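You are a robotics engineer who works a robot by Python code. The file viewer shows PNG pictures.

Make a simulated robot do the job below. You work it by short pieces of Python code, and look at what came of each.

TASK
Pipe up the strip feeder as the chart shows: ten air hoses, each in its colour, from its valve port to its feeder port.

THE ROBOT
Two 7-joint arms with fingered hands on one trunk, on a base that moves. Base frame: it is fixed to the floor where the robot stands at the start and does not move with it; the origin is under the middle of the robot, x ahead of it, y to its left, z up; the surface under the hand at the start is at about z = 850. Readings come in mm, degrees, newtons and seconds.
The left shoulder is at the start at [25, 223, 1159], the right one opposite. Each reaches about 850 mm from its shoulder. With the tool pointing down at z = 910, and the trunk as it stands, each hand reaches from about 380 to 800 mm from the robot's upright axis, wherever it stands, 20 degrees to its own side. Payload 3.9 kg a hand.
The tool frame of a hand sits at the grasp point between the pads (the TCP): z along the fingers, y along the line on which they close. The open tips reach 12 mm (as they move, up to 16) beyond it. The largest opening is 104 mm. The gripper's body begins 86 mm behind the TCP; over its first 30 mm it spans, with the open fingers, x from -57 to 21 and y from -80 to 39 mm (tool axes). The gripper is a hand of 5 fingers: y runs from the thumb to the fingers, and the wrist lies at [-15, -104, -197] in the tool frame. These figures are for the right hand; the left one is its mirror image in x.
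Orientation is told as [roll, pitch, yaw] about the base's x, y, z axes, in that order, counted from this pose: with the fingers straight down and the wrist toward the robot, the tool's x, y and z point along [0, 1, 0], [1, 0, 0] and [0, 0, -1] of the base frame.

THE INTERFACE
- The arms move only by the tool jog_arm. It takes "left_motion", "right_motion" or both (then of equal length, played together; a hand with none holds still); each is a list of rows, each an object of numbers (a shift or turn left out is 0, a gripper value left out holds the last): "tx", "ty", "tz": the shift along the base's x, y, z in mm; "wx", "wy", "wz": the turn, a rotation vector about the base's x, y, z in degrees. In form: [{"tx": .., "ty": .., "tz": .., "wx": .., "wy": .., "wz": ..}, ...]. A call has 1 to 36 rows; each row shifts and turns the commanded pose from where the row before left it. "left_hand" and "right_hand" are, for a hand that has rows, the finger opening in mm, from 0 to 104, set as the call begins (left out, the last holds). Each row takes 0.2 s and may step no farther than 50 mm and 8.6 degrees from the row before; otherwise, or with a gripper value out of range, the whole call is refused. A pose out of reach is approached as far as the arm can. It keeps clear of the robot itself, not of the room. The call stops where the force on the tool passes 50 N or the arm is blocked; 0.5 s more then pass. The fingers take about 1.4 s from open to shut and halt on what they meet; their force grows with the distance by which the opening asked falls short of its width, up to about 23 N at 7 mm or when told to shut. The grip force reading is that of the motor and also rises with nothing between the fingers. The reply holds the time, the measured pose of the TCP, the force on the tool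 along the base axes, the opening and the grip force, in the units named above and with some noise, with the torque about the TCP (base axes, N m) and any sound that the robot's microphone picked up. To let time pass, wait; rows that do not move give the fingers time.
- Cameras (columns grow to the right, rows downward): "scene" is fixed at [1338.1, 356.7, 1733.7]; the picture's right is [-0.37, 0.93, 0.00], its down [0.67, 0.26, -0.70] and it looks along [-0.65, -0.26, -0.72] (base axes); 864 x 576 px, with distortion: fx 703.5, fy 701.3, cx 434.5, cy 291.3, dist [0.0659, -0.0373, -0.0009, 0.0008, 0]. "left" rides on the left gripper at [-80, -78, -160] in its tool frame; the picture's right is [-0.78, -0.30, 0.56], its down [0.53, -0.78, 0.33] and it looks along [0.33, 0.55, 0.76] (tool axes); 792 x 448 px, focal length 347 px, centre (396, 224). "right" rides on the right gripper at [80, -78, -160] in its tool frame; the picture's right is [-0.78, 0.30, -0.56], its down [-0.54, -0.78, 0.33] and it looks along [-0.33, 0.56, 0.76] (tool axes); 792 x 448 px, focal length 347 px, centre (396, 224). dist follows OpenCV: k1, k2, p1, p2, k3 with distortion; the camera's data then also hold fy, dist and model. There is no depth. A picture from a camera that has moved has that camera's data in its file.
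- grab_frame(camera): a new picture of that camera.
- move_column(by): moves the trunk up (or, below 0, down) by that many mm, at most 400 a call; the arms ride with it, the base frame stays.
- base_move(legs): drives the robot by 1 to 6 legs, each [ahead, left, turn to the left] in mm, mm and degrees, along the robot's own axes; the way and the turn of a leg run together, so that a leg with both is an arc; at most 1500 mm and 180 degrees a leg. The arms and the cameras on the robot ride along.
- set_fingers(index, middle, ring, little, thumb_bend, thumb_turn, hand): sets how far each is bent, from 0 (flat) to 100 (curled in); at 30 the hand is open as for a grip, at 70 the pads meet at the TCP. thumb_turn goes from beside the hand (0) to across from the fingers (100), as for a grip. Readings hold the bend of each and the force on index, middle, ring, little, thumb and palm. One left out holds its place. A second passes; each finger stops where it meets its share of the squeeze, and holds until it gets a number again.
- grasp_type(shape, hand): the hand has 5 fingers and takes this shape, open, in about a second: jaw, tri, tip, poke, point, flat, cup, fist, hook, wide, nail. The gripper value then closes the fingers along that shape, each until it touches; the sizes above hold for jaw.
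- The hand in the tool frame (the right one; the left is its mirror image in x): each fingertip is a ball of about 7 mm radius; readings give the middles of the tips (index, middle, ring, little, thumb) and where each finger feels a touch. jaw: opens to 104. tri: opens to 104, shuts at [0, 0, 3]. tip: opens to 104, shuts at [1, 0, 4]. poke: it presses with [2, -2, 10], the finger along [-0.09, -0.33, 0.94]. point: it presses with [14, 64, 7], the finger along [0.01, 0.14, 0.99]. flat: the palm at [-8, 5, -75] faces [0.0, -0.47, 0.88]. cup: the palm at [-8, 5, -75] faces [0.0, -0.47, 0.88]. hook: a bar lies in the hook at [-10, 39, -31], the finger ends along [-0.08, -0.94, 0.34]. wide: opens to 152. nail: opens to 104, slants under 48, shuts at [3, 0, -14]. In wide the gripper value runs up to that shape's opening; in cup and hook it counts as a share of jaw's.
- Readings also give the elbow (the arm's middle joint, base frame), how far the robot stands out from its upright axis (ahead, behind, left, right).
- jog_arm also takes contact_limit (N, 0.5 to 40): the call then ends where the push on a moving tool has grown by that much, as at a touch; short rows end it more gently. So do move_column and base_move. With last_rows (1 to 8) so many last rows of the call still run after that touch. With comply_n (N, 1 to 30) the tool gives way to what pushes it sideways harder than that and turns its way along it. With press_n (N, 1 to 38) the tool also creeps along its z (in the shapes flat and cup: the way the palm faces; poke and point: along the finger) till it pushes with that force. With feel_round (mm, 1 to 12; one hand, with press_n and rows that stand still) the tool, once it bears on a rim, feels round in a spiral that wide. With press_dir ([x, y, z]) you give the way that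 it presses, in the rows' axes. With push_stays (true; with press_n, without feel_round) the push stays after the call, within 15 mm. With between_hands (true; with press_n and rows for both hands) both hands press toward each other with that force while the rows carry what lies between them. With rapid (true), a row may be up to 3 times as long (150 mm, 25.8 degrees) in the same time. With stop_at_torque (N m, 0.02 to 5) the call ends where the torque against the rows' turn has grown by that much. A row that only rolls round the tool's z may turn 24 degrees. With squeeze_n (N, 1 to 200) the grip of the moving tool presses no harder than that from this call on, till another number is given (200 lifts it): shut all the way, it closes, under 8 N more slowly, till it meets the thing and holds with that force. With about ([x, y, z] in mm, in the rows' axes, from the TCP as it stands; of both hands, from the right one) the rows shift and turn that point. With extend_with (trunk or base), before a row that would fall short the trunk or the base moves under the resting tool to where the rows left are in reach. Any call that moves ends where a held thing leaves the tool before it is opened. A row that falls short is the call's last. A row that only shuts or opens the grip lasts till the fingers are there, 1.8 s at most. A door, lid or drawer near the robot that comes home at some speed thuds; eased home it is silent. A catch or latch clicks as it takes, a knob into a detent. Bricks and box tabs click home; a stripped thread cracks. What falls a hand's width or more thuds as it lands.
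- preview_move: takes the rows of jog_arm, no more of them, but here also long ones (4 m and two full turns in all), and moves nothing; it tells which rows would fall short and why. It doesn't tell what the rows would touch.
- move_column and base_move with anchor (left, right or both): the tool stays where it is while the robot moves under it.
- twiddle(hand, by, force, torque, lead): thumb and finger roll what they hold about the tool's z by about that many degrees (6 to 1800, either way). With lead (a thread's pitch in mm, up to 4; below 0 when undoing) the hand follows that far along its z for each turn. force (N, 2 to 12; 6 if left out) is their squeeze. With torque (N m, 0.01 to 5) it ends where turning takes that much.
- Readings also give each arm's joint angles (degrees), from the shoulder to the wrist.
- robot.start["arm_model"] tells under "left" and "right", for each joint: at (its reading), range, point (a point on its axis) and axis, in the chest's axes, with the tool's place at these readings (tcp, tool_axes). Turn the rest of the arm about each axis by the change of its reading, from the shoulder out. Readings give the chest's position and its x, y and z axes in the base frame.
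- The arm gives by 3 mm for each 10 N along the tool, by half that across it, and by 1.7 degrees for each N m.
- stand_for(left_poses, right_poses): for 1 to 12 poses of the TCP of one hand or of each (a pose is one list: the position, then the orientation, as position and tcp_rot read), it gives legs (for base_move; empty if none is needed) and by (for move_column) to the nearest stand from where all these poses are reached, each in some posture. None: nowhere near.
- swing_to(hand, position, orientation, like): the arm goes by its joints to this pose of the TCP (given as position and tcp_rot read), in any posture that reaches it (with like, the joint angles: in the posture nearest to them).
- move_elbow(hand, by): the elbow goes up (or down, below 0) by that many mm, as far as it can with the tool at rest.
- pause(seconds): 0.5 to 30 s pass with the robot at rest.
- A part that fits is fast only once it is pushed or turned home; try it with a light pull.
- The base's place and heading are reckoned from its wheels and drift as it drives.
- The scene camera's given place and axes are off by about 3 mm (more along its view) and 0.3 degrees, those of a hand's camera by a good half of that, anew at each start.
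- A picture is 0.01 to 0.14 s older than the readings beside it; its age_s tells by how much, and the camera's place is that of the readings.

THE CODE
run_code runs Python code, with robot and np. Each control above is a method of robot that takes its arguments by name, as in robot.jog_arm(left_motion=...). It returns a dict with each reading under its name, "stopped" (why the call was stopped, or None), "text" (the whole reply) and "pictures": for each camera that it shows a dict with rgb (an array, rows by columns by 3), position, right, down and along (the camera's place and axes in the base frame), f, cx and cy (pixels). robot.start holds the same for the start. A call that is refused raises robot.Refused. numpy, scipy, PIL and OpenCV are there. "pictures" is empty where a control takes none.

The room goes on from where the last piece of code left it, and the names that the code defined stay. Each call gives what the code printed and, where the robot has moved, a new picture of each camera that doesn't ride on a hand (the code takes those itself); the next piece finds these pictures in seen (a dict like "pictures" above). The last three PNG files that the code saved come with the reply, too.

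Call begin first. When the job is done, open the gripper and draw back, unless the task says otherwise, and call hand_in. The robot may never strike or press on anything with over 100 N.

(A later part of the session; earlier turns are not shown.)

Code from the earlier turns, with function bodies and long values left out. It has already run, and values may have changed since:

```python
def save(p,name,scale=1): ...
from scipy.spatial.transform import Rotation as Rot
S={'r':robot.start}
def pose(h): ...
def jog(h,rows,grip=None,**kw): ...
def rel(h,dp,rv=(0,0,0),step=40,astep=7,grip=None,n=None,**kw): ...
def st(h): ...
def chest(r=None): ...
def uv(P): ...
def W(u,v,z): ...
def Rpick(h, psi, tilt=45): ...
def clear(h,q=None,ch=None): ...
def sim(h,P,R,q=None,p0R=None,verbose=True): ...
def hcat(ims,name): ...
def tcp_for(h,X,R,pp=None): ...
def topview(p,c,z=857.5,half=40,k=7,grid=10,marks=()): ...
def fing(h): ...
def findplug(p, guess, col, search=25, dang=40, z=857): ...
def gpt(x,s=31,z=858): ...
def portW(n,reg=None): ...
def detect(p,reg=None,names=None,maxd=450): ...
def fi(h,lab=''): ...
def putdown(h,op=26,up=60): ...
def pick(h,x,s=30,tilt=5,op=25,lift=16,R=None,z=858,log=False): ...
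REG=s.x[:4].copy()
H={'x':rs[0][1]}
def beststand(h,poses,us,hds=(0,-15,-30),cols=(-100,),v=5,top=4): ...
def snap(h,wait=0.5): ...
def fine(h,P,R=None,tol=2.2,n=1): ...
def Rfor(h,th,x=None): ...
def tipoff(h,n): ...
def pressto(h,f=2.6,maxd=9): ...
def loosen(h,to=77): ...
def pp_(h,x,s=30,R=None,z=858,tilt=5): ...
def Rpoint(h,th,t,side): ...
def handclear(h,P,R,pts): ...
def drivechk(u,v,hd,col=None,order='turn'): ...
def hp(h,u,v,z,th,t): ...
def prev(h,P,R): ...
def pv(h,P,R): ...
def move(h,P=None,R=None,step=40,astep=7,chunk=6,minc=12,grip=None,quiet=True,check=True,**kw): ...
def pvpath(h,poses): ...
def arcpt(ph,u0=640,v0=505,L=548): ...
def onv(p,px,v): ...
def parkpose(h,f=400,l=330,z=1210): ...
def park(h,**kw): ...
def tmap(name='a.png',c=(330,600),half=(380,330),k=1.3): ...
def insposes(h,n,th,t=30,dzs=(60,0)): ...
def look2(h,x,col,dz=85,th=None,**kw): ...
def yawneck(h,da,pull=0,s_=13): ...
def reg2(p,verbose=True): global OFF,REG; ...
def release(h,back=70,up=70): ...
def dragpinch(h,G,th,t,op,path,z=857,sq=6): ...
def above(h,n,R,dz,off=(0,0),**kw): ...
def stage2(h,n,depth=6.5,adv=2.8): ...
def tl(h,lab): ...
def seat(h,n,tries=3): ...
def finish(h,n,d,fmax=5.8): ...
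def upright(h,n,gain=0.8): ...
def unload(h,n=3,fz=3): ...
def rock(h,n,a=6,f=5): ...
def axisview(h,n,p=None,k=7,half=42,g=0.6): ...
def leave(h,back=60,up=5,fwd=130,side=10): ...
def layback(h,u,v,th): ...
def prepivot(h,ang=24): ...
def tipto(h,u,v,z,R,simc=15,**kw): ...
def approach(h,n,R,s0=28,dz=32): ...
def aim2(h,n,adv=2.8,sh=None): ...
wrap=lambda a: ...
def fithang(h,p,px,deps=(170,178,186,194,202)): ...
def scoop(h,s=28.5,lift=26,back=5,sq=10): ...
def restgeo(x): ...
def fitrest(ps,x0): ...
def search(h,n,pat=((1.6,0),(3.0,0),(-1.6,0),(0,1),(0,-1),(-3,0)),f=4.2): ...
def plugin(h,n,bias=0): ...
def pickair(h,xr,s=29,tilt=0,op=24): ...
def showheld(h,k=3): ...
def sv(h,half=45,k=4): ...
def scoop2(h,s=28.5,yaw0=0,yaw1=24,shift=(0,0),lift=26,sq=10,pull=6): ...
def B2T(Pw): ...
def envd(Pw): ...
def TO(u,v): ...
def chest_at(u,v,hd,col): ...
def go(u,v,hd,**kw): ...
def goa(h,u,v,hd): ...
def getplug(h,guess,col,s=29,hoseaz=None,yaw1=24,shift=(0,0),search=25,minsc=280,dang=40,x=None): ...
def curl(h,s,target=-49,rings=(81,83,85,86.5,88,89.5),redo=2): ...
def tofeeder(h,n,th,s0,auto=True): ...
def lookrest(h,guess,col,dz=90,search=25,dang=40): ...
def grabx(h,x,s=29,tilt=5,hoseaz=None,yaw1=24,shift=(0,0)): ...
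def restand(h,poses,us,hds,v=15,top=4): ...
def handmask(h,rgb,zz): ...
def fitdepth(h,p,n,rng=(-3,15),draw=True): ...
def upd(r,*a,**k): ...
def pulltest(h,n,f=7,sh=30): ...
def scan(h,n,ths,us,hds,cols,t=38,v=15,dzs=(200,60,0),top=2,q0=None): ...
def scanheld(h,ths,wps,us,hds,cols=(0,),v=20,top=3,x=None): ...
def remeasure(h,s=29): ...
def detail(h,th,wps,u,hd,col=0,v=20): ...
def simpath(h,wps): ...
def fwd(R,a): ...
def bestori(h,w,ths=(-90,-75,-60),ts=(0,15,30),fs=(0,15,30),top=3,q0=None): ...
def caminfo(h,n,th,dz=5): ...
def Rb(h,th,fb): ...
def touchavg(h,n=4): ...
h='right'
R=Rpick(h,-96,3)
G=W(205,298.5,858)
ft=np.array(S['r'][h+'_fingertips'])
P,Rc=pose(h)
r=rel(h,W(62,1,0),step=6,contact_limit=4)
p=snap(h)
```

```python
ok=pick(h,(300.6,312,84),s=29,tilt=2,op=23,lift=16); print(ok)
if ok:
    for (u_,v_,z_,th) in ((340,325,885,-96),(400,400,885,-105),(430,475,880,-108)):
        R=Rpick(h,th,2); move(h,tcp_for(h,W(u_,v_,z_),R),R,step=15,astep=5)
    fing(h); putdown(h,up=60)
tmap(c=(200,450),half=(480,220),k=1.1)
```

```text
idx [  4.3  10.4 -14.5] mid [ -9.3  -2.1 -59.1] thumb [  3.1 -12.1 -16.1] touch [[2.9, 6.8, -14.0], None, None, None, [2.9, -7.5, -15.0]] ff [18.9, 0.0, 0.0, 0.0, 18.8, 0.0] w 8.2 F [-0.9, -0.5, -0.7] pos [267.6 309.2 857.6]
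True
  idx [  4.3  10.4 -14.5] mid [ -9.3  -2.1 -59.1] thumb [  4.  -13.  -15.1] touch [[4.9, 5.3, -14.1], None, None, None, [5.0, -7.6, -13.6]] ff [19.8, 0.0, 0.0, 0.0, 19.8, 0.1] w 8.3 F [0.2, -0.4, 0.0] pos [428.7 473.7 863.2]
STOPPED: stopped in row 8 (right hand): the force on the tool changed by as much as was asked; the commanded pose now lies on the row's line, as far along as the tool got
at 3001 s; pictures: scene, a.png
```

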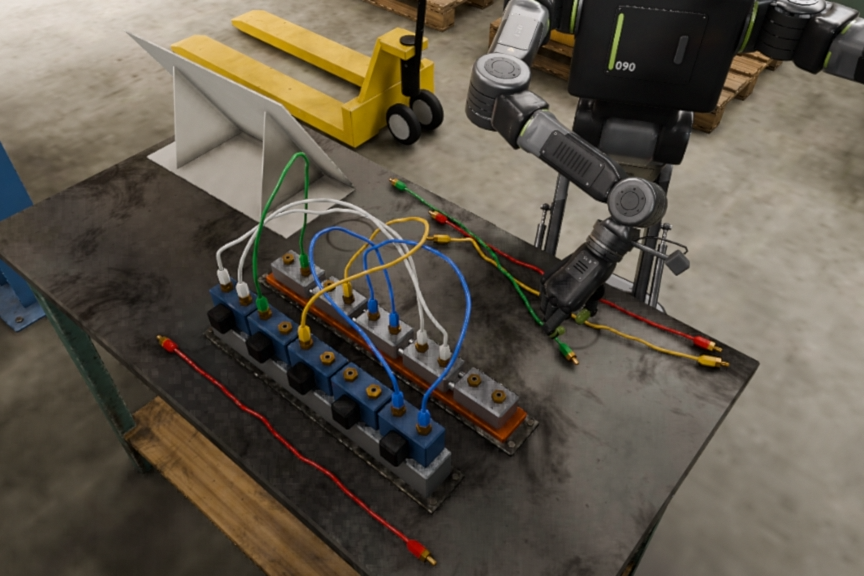

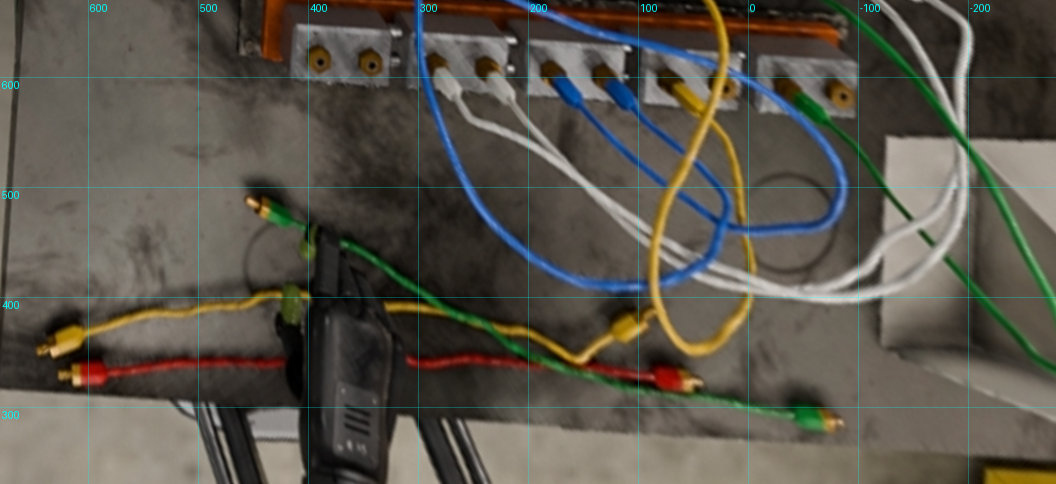

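```python
park(h,z=1310); h='left'
poses=[hp(h,-56,288,950,80,5),hp(h,-56,288,858,80,5),hp(h,-56,288,895,104,0)]
for v_ in (15,-60,-120):
    print('L',v_); beststand(h,poses,(-80,0,80,160),(0,-15,-30),cols=(-100,0),v=v_,top=3)
scan(h,'K',(15,25,35),(-60,0,60,120,180),(10,0,-15,-30),(-100,0),t=42,dzs=(45,0),top=3,q0=[106,3,-89,75,49,-79,28])
```

```text
L 15
(np.float64(15.5), 80, -15, -100, array([ 135.,   -8., -105.,  121.,   97.,  -91.,  155.]))
(np.float64(15.0), 80, -15, 0, array([ 102.,   -6., -111.,  115.,   72., -100.,  155.]))
(np.float64(14.9), 160, -30, -100, array([ 135.,   -6., -110.,  113.,  102.,  -92.,  157.]))
L -60
(np.float64(22.2), 80, -15, -100, array([ 129.,    1., -108.,  115.,   87.,  -93.,  143.]))
(np.float64(20.6), 160, -30, -100, array([ 129.,    3., -112.,  110.,   92.,  -94.,  147.]))
(np.float64(19.3), 0, 0, -100, array([ 127.,    2., -104.,  120.,   81.,  -91.,  135.]))
L -120
(np.float64(23.9), 0, 0, -100, array([ 122.,    5., -104.,  111.,   75.,  -91.,  123.]))
(np.float64(21.5), 80, -15, -100, array([ 124.,    6., -108.,  109.,   81.,  -94.,  132.]))
(np.float64(20.2), 0, 0, 0, array([  91.,    6., -103.,  104.,   52.,  -95.,  118.]))
theta 15
   (35.0, -60, 10, -100, [94.0, 18.0, -74.0, 86.0, 57.0, -56.0, -23.0], (72, 'palm', 'feeder'))
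   (35.0, -60, 0, -100, [93.0, 32.0, -74.0, 97.0, 54.0, -59.0, -17.0], (67, 'palm', 'feeder'))
   (35.0, 0, 0, -100, [95.0, 23.0, -76.0, 93.0, 51.0, -61.0, -12.0], (66, 'palm', 'chart'))
theta 25
   (35.0, -60, 10, -100, [96.0, 15.0, -77.0, 87.0, 48.0, -62.0, -9.0], (59, 'palm', 'chart'))
   (35.0, -60, 0, -100, [96.0, 30.0, -77.0, 98.0, 47.0, -66.0, -3.0], (63, 'palm', 'chart'))
   (35.0, 0, 0, -100, [97.0, 20.0, -79.0, 92.0, 45.0, -67.0, 1.0], (58, 'palm', 'chart'))
theta 35
   (35.0, -60, 0, -100, [99.0, 26.0, -81.0, 96.0, 43.0, -72.0, 9.0], (33, 'cam', 'chart'))
   (35.0, 0, 0, -100, [100.0, 17.0, -84.0, 90.0, 42.0, -74.0, 12.0], (39, 'cam', 'chart'))
   (35.0, -60, 0, 0, [76.0, 23.0, -78.0, 87.0, 29.0, -64.0, 6.0], (36, 'cam', 'chart'))
at 3006 s; pictures: scene
```

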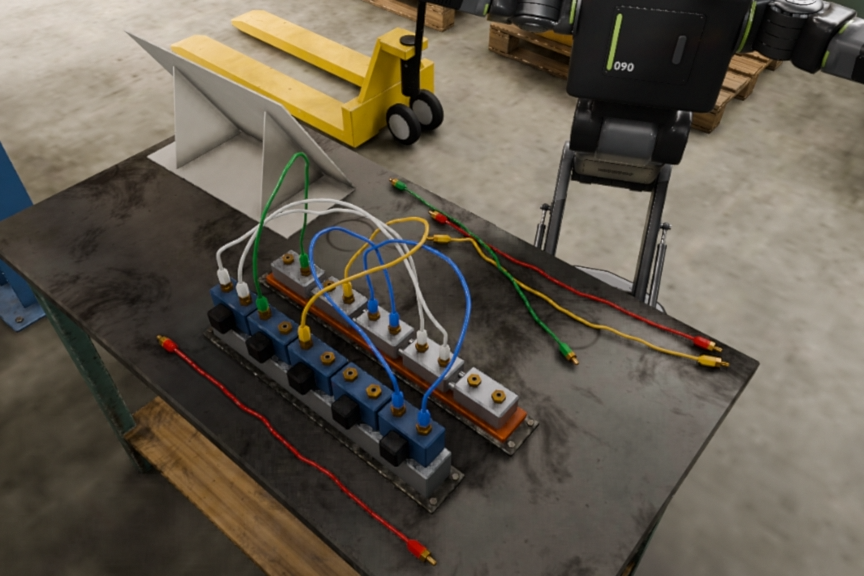

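```python
go(60,-40,-12)
r=upd(robot.move_column(by=-100)); print(r['stopped'],chest()[0]); print(clear('right'),clear('left'))
x,xr=lookrest(h,(-85,283,-100),'green'); save(S['lastp'],'b.png'); print(clear(h))
```

```text
drive clearance (249, 'right', 'tcp', 'chart') (176, 'right', 'tcp', 'chart')
base u,v [ 252.5 -122. ] head -34.0
base u,v [ 64.7 -57.4] head -34.4
None [ -18.4   66.9 1049.8]
(294, 'elbow', 'table') (161, 'elbow', 'table')
[(214, [-79.0, 297.0, -96.0, 0.0, 2.0]), (214, [-79.0, 297.0, -96.0, 0.0, 2.0]), (214, [-80.0, 297.0, -96.0, 0.0, 2.0])]
flat [-78.5 297.2 -95.2] 589 rest [-79.5 297.  -95.6   0.    2.1]
(141, 'palm', 'chart')
at 3017 s; pictures: scene, a.png, b.png
```

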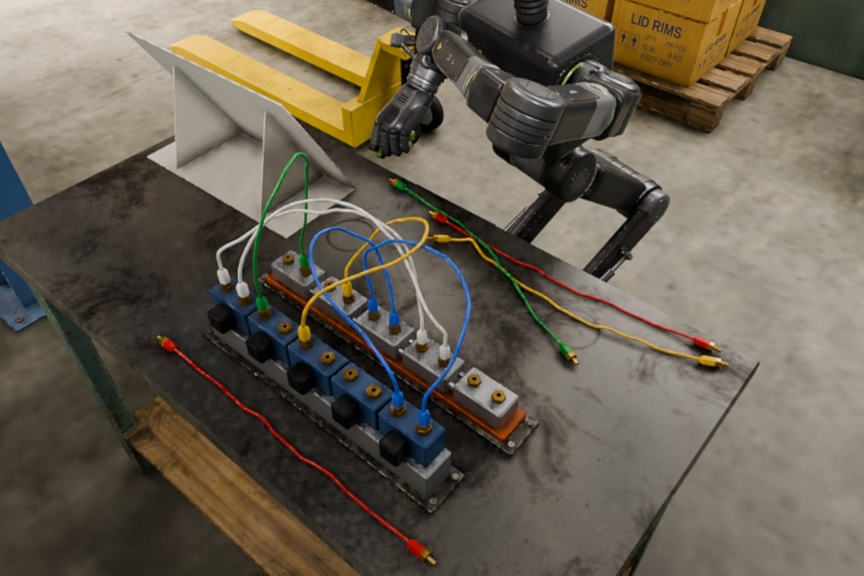

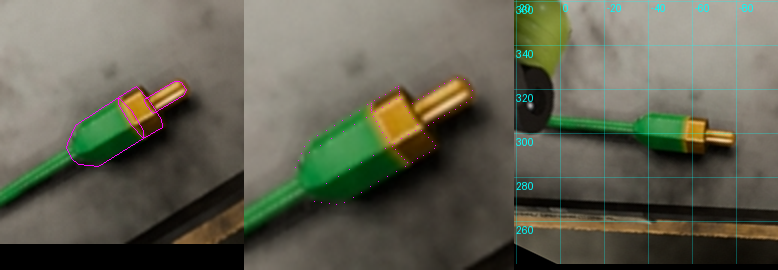

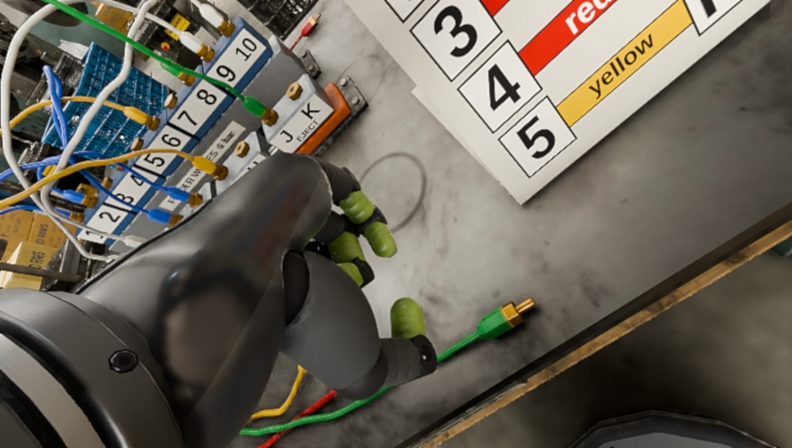

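```python
print(REG); reg2(S['lastp']); print(B2T(W(-79.5,297,857)))
ok=grabx(h,xr[:3],tilt=5,shift=(8,18)); print(ok,H['x']); fi(h); print(clear(h))
```

```text
[-45.   -8.7  -2.1  -3.9]
reg2 failed
[-60.9 324.8 859.1]
  idx [ -2.3  10.2 -13. ] mid [  7.7  -1.6 -58.4] thumb [ -3.2 -13.  -15.2] touch [[-2.3, 4.9, -10.6], None, None, None, [-2.0, -8.7, -11.2]] ff [19.8, 0.0, 0.0, 0.1, 21.2, 0.0] w 6.8 F [-1.1, 0.8, -0.5] pos [-44.8 300.2 852.3]
 ring 81 [78.0, 80.0] ff 9.1 10.7 x [-5.0, -2.0, -9.0, 28.0, -68.0, 9.0, 57.0] 192
 ring 83 [80.0, 82.0] ff 9.7 9.8 x [-5.0, -2.0, -10.0, 28.0, -57.0, 7.0, 56.0] 190
 ring 85 [84.0, 85.0] ff 7.0 8.4 x [-3.0, -2.0, -10.0, 29.0, -37.0, 6.0, 6.0] 192
True [ -3.1  -1.9  -9.9  28.8 -37.3   6.2   5.8]
 [75.0, 100.0, 84.0, 85.0, 50.0, 100.0] idx [ -4.3   8.4 -13.9] mid [  7.7  -1.6 -58.4] th [ -4.8 -15.7 -14.2] ff [6.9, 0.1, 0.1, 0.1, 8.1, 0.0] [[-2.9, 5.0, -8.7], None, None, None, [-3.3, -9.5, -12.0]] None
(96, 'palm', 'table')
at 3050 s; pictures: scene, a.png
```

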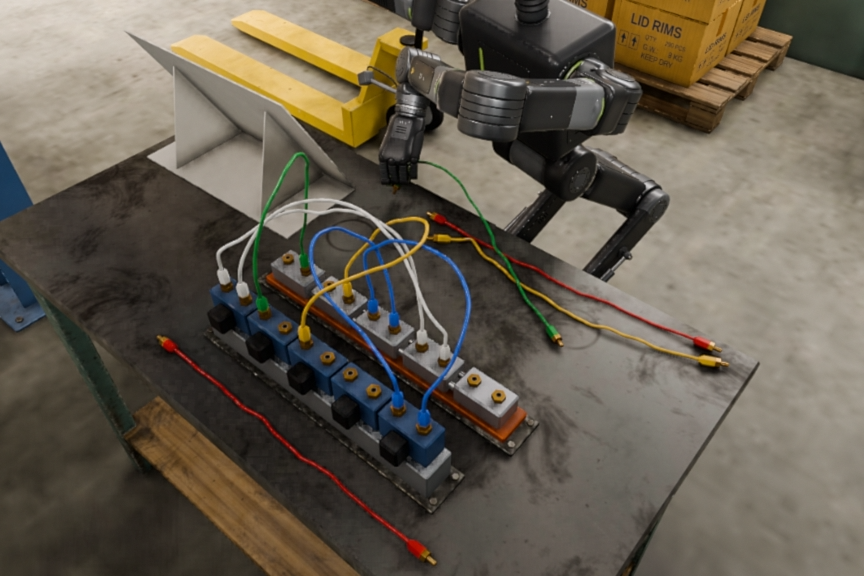

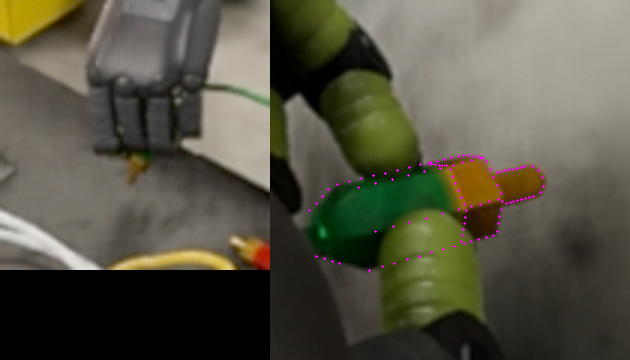

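```python
jog(h,[{}]*2,squeeze_n=13); R=Rfor(h,25); P,Rc=pose(h)
Rm=Rot.from_rotvec(Rot.from_matrix(R@Rc.T).as_rotvec()*0.5).as_matrix()@Rc
tipto(h,40,420,960,Rm,step=15,astep=5); fi(h)
goa(h,40,0,-8); print(clear('right'))
pu=uv(portW('K')); print(pu); tipto(h,pu[0]+25,pu[1]-110,970,R,step=15,astep=4); fi(h)
p=snap(h); save(p,'a.png'); print(detect(p)); reg2(p); print(clear(h))
```

```text
[sound] ['heard: thud']
 [78.0, 100.0, 84.0, 85.0, 100.0, 100.0] idx [ -4.5   3.2 -17.1] mid [  7.7  -1.6 -58.4] th [ -6.4  -9.8 -15.1] ff [0.1, 0.0, 0.0, 0.0, 0.0, 0.0] None None
base u,v [ 44.3 -22.6] head -30.1
(238, 'elbow', 'table')
[-34.  623.3 915.3]
 [78.0, 100.0, 84.0, 85.0, 100.0, 100.0] idx [ -4.5   3.2 -17.1] mid [  7.7  -1.6 -58.4] th [ -6.4  -9.8 -15.1] ff [0.0, 0.1, 0.1, 0.0, 0.0, 0.1] None None
{'H': array([446.5, 367.7]), 'K': array([421.8, 257.9])}
reg [-37.6  -7.6  -0.3  -3. ] ['H', 'K'] med res 0.05
(70, 'palm', 'chart')
at 3061 s; pictures: scene, a.png
```

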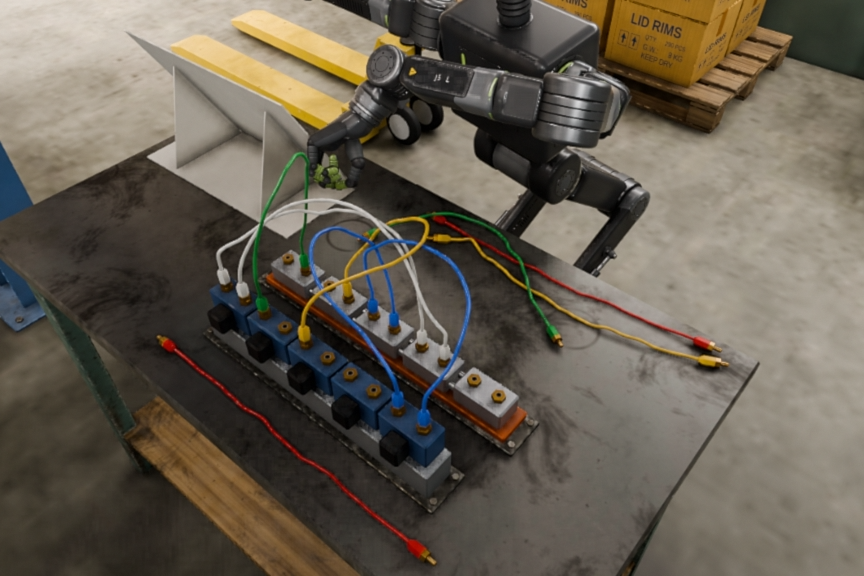

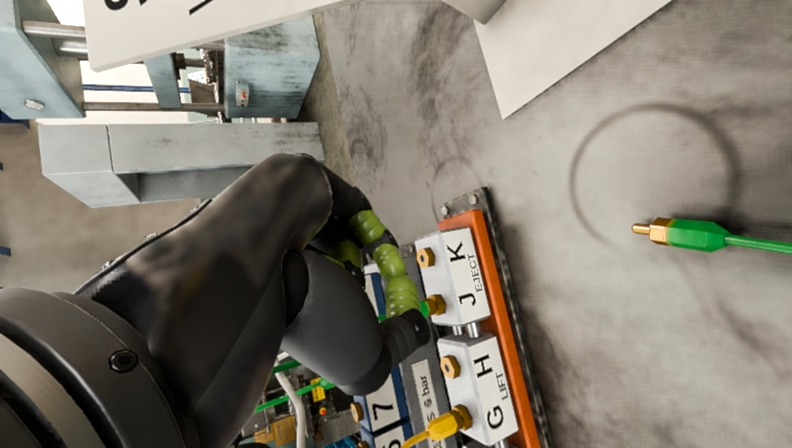

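```python
MISHAP=['green plug of 7-K fell ~10 cm onto the table']
tv=topview(p,(20,450),855,90,3,grid=20); tv.save('b.png')
x,sc,im=findplug(p,(0,490,-5),'green',search=40); print(x,sc)
xr,ims=fitrest([p],x); hcat([im]+ims,'a.png')
tmap('c.png',c=(200,450),half=(330,220),k=1.5)
```

```text
[-10.7 475.1 -20.8] 546.7530819254164
[(218, [-10.0, 475.0, -18.0, 3.0, 1.0]), (218, [-10.0, 475.0, -18.0, 3.0, 1.0]), (218, [-10.0, 475.0, -18.0, 3.0, 1.0])]
at 3061 s; pictures: b.png, a.png, c.png
```

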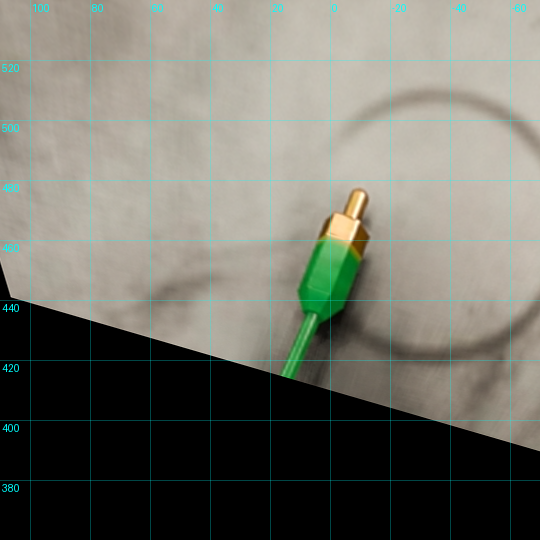

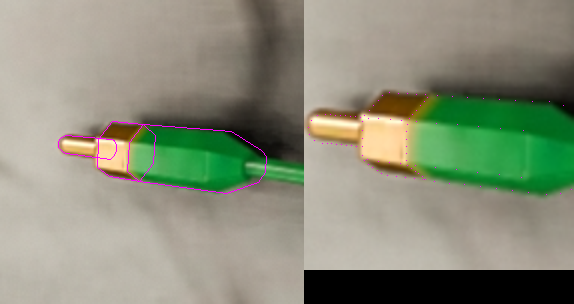

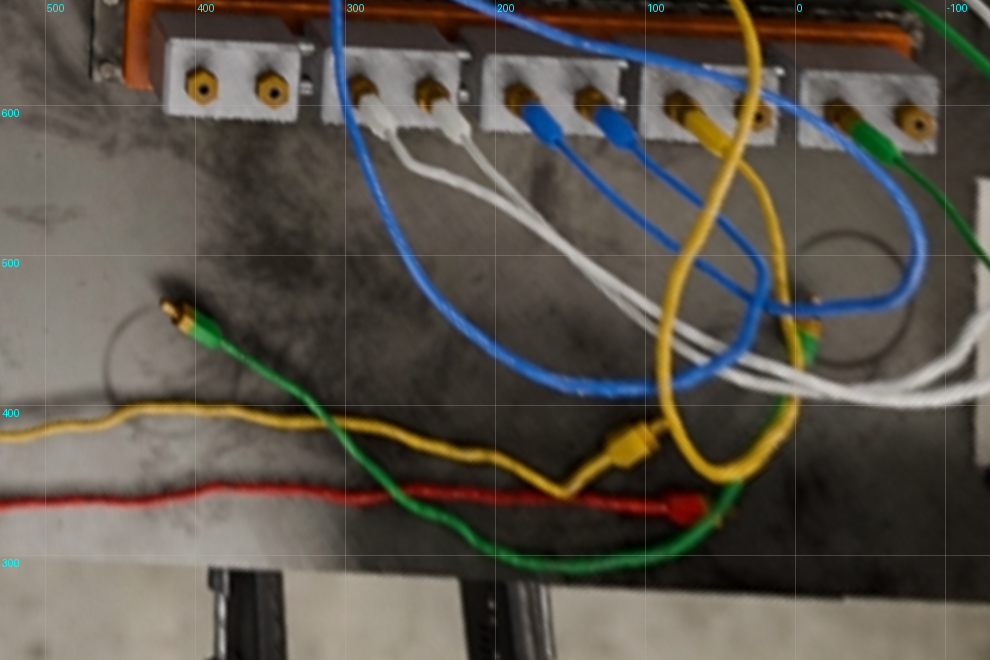

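```python
upd(robot.grasp_type(shape='nail',hand=h)); jog(h,[{}]*3,grip=25,squeeze_n=200)
G=gpt(xr[:3],29); print(uv(G))
def simposes(h,ps):
    q=np.array(S['r'][h+'_joint angles']); pr=pose(h)
    for P_,R_ in ps: q,_,_=sim(h,P_,R_,q=q,p0R=pr); pr=(P_,R_)
simposes(h,[hp(h,0,447,950,-18,0),hp(h,0,447,858,-18,0),hp(h,20,480,900,-40,0),hp(h,50,500,890,-60,0),hp(h,50,500,870,-75,0)])
```

```text
[ -0.4 447.9 858. ]
sim err 0 marg 35 (79, 'palm', 'chart') [102.  37. -78.  97. 115. -73. -36.]
sim err 0 marg 45 (57, 'palm', 'table') [ 91.  38. -79.  99. 106. -67. -39.]
sim err 0 marg 27 (74, 'palm', 'feeder') [ 94.  31. -73.  81. 117. -88. -66.]
sim err 0 marg 13 (53, 'palm', 'feeder') [  95.   27.  -76.   69.  120. -102.  -90.]
sim err 0 marg 8 (41, 'palm', 'feeder') [  97.   23.  -82.   64.  120. -107. -106.]
at 3064 s; pictures: scene
```

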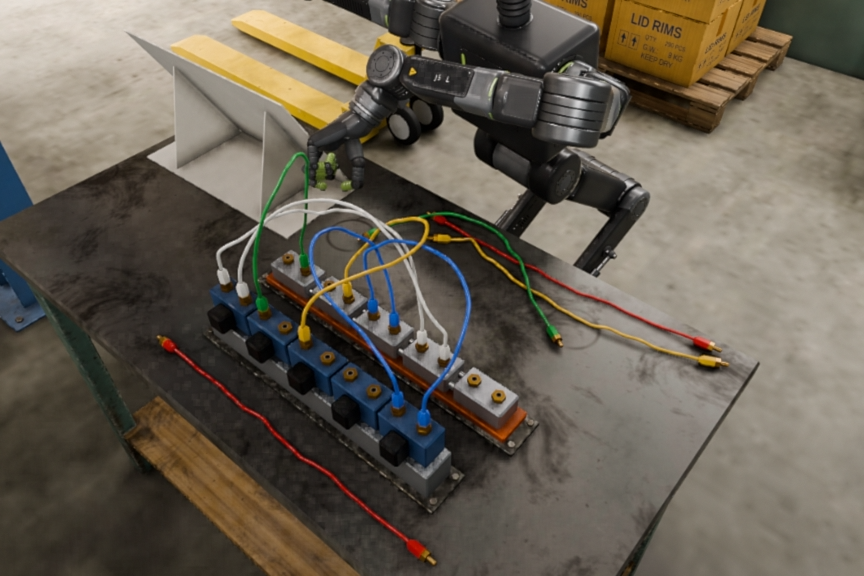

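```python
R=Rpick(h,-18,0); move(h,tcp_for(h,G+[0,0,70],R),R,step=20,astep=6)
ok=pick(h,xr[:3],s=29,R=R,lift=40); print(ok)
if ok:
    for (u_,v_,z_,th) in ((-5,455,915,-45),(0,450,905,-75),(25,445,880,-80)):
        R=Rpick(h,th,0); move(h,tcp_for(h,W(u_,v_,z_),R),R,step=10,astep=5)
    fing(h); putdown(h,up=70); st(h)
tmap('c.png',c=(200,450),half=(330,220),k=1.5)
```

```text
idx [ -4.5   8.4 -14.5] mid [  9.4  -1.6 -58.9] thumb [ -2.1 -13.  -14.9] touch [[-3.8, 5.5, -14.7], None, None, None, [-3.6, -9.4, -13.7]] ff [20.0, 0.0, 0.1, 0.0, 20.0, 0.1] w 7.4 F [-1.3, 0.0, -0.9] pos [  0.1 450.2 881.5]
True
  idx [ -4.5   8.4 -14.5] mid [  9.4  -1.6 -58.9] thumb [ -4.6 -13.1 -14.6] touch [[-4.6, 5.1, -15.6], None, None, None, [-4.6, -9.1, -13.8]] ff [19.7, 0.0, 0.0, 0.1, 19.6, 0.0] w 7.3 F [-0.5, -0.2, -0.4] pos [ 20.5 444.2 864.3]
STOPPED: stopped in row 10 (left hand): the force on the tool changed by as much as was asked; the commanded pose now lies on the row's line, as far along as the tool got
left t 3088.2 pos [428.1, -120.5, 913.4] rot [0.0, 0.2, 171.7] F [0.4, -1.0, 0.2] T [0.02, 0.01, -0.03] w 25.8 gf 0.1 ff [0.0, 0.1, 0.0, 0.0, 0.1, 0.1] q [104.4, 22.3, -85.2, 76.0, 129.4, -104.3, -97.2]
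at 3088 s; pictures: scene, c.png
```

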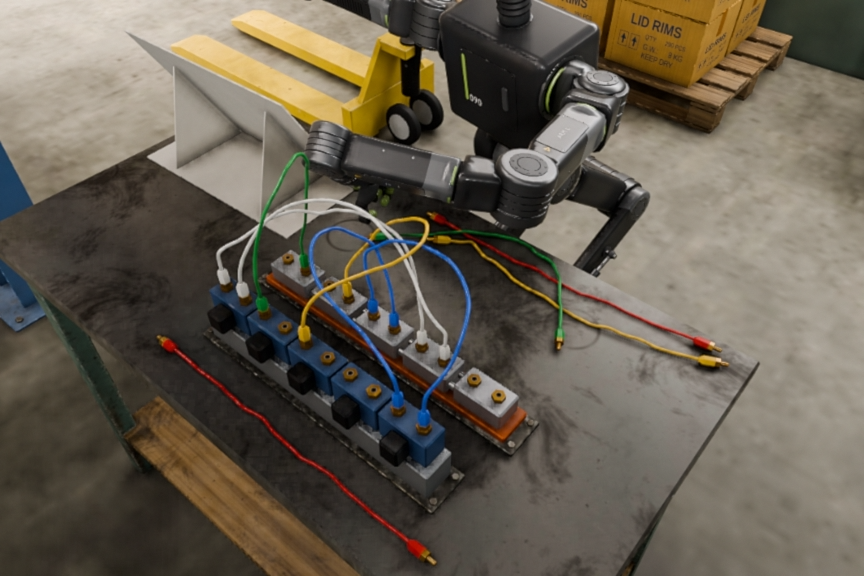

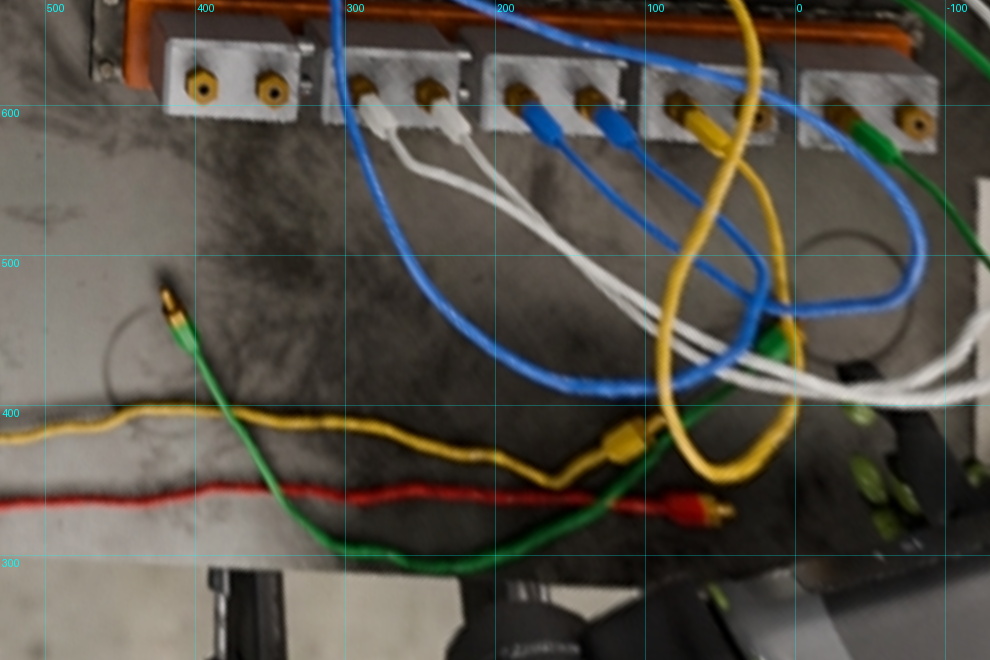

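```python
p=snap(h); save(p,'b.png')
x,sc,im=findplug(p,(-5,455,-58),'green',search=25); print(x,sc)
xr,ims=fitrest([p],x); hcat([im]+ims+[topview(p,(40,430),855,80,2,grid=20)],'a.png')
```

```text
[ -1.7 461.  -45.6] 642.0112114902217
[(231, [-2.0, 460.0, -47.0, 2.0, -0.0]), (231, [-2.0, 460.0, -47.0, 2.0, -0.0]), (231, [-2.0, 460.0, -47.0, 1.0, -0.0])]
at 3089 s; pictures: scene, b.png, a.png
```

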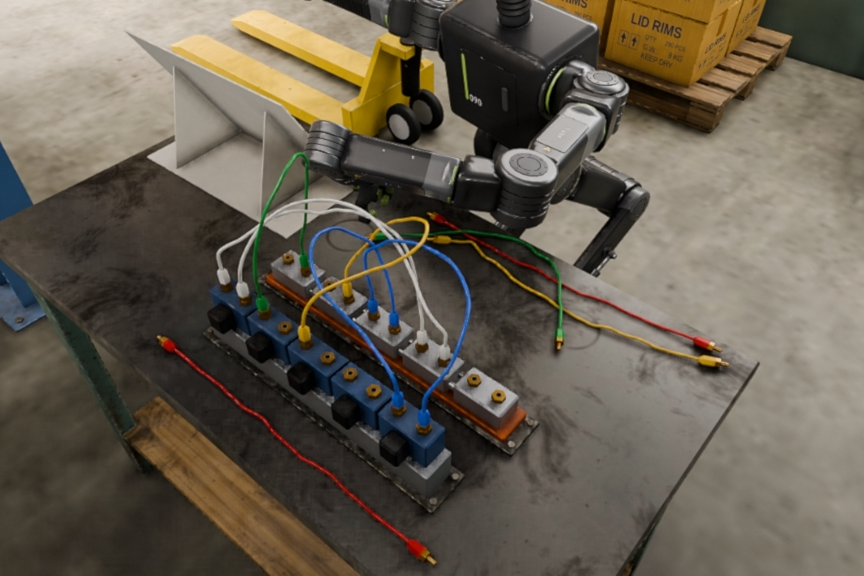

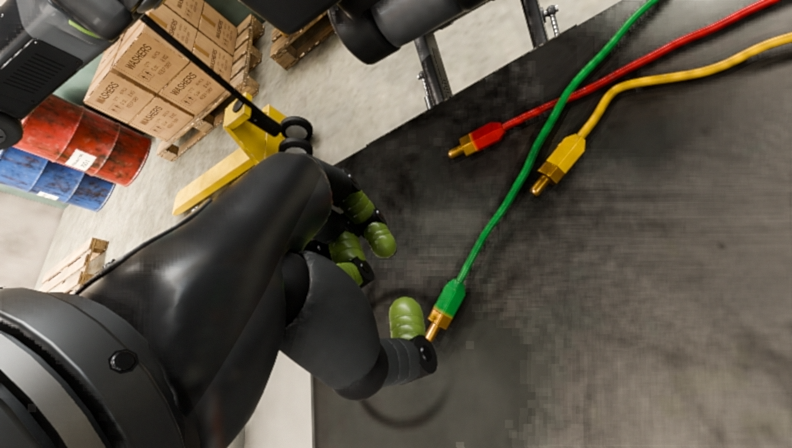

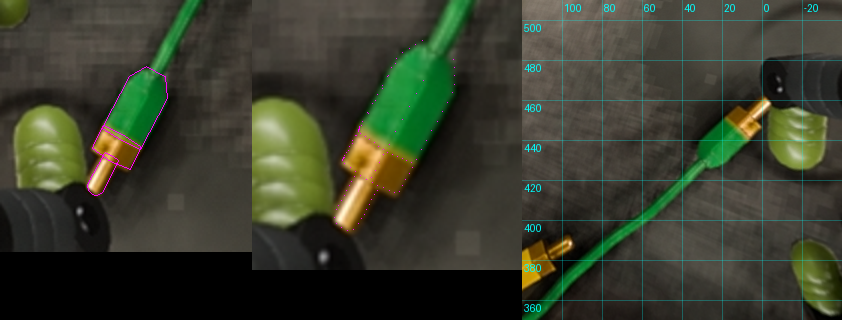

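```python
ps=[hp(h,20,420,960,-30,0),hp(h,200,400,980,10,0),hp(h,400,400,950,25,0),hp(h,405,445,858,25,0),hp(h,520,460,880,70,0),hp(h,620,470,870,90,0)]
simposes(h,ps)
for P_,R_ in ps[:3]: move(h,P_,R_,step=25,astep=7)
p=snap(h); save(p,'b.png')
x,sc,im=findplug(p,(420,478,25),'green',search=25); print(x,sc)
xr,ims=fitrest([p],x); hcat([im]+ims+[topview(p,(400,440),855,80,2,grid=20)],'a.png')
```

```text
sim err 0 marg 16 (94, 'palm', 'chart') [102.  38. -76.  99. 121. -79. -46.]
sim err 0 marg 22 (145, 'elbow', 'table') [101.  77. -67. 122. 116. -75. -21.]
sim err 0 marg 23 (149, 'palm', 'table') [ 94. 105. -69. 110. 123. -78. -46.]
sim err 0 marg 36 (57, 'palm', 'table') [ 88.  99. -81. 104. 121. -64. -56.]
sim err 0 marg 38 (63, 'palm', 'table') [ 85. 109. -78. 101. 106. -52. -20.]
sim err 0 marg 38 (69, 'palm', 'table') [ 84. 108. -79.  88. 102. -49. -10.]
[397.3 449.5  18.2] -343.29283268337275
[(160, [402.0, 433.0, 23.0, 11.0, 7.0]), (149, [397.0, 435.0, 7.0, 25.0, 10.0]), (144, [394.0, 440.0, 22.0, 10.0, 9.0])]
at 3098 s; pictures: scene, b.png, a.png
```

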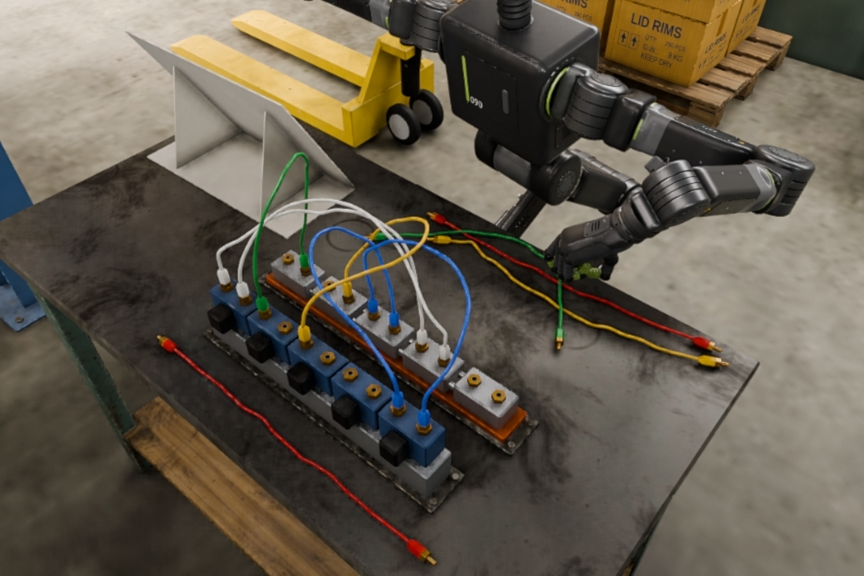

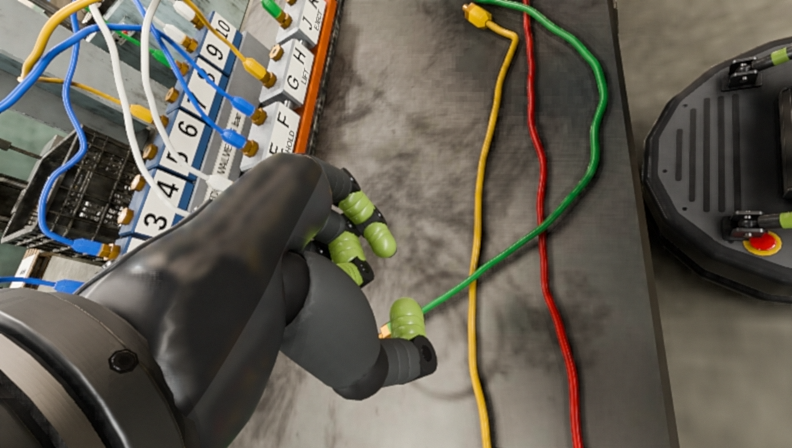

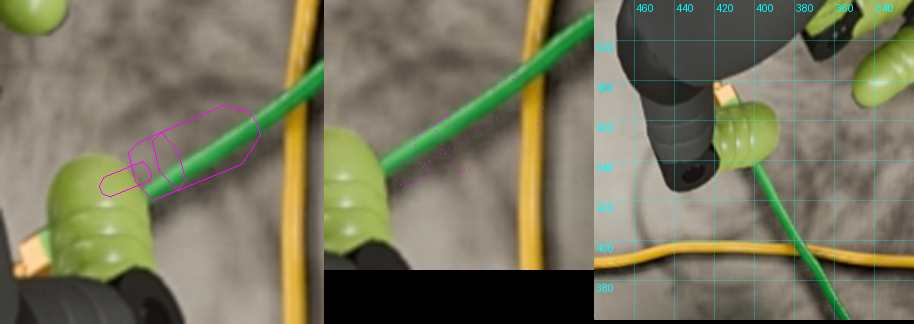

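```python
P_,R_=hp(h,425,455,940,25,0); move(h,P_,R_,step=20)
p=snap(h); save(p,'b.png')
x,sc,im=findplug(p,(420,485,25),'green',search=25); print(x,sc)
xr,ims=fitrest([p],x); hcat([im]+ims+[topview(p,(400,440),855,80,2,grid=20)],'a.png')
```

```text
[423.2 481.7  27. ] 413.54336750988057
[(218, [423.0, 481.0, 27.0, 3.0, 3.0]), (218, [423.0, 481.0, 27.0, 3.0, 3.0]), (218, [423.0, 481.0, 27.0, 4.0, 3.0])]
at 3100 s; pictures: scene, b.png, a.png
```

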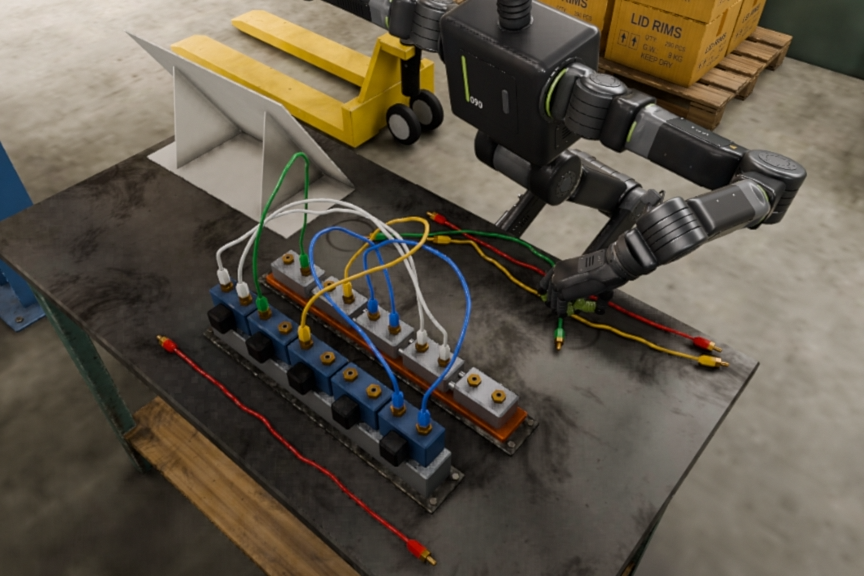

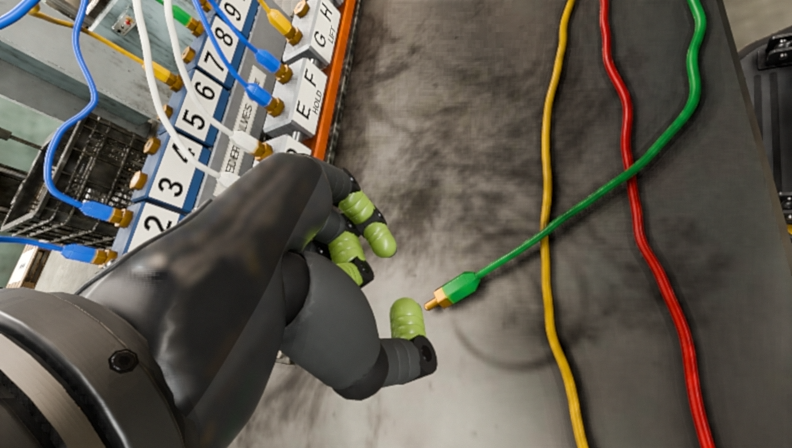

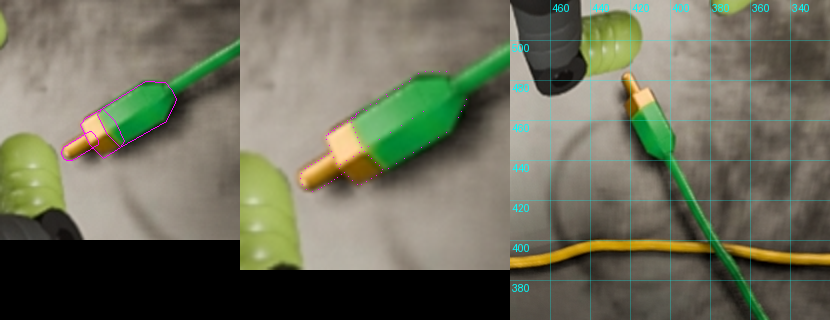

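```python
R=Rpick(h,27,0); ok=pick(h,xr[:3],s=29,R=R,lift=25); print(ok)
if ok:
    for (u_,v_,z_,th) in ((470,510,895,45),(540,540,890,65),(585,535,880,78)):
        R=Rpick(h,th,0); move(h,tcp_for(h,W(u_,v_,z_),R),R,step=12,astep=5)
    fing(h)
tmap('c.png',c=(300,450),half=(400,220),k=1.3)
```

```text
idx [ -3.6   9.7 -14.2] mid [  8.2  -3.5 -59.3] thumb [ -2.4 -14.  -15.1] touch [[-2.2, 5.7, -13.0], None, None, None, [-3.1, -9.1, -14.1]] ff [20.1, 0.0, 0.0, 0.0, 20.1, 0.1] w 7.7 F [0.3, 0.1, 0.6] pos [410.5 456.9 866.3]
True
  idx [ -3.6   9.7 -14.2] mid [  8.2  -3.5 -59.3] thumb [ -2.4 -14.  -15.1] touch [[-1.8, 5.5, -12.4], None, None, None, [-3.3, -9.0, -14.4]] ff [20.0, 0.0, 0.1, 0.0, 20.0, 0.1] w 7.7 F [-0.2, -0.7, -0.9] pos [589.8 538.1 865.7]
at 3116 s; pictures: scene, c.png
```

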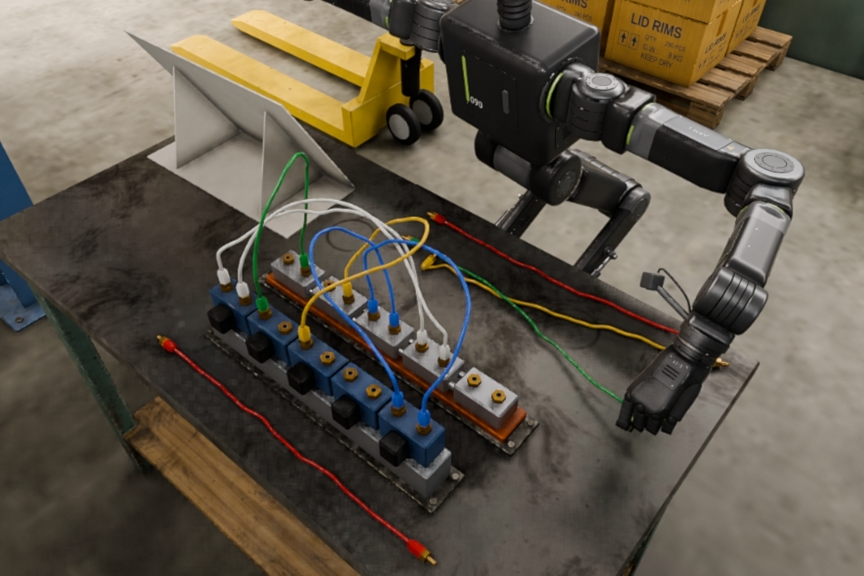

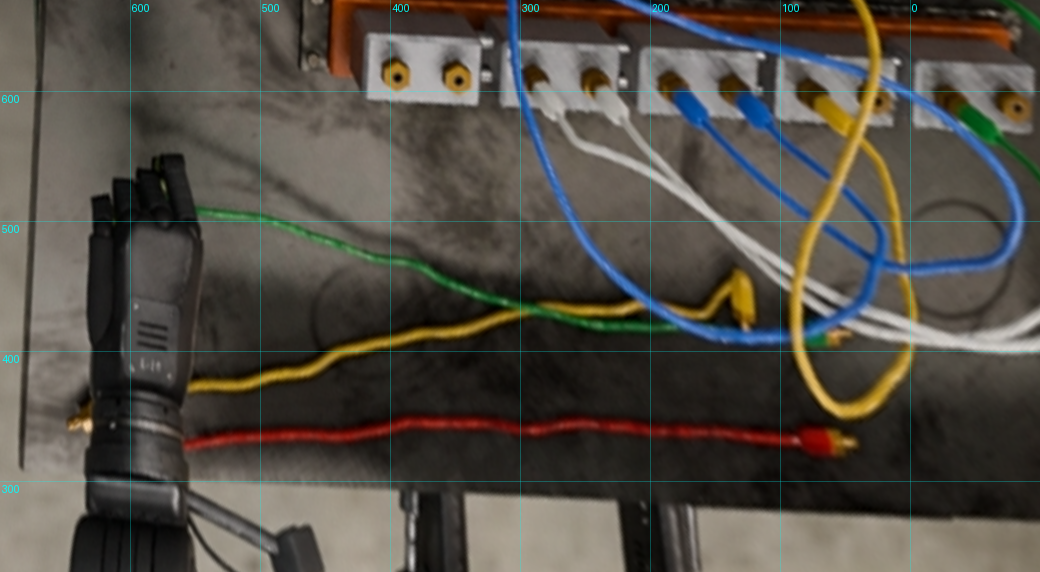

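```python
putdown(h,up=80)
ps=[hp(h,400,400,1000,85,0),hp(h,170,400,980,90,0)]
for P_,R_ in ps: move(h,P_,R_,step=30,astep=7)
p=snap(h); save(p,'b.png'); topview(p,(130,430),855,110,3.5,grid=20).save('a.png')
```

```text
STOPPED: stopped in row 9 (left hand): the force on the tool changed by as much as was asked; the commanded pose now lies on the row's line, as far along as the tool got
at 3128 s; pictures: scene, b.png, a.png
```

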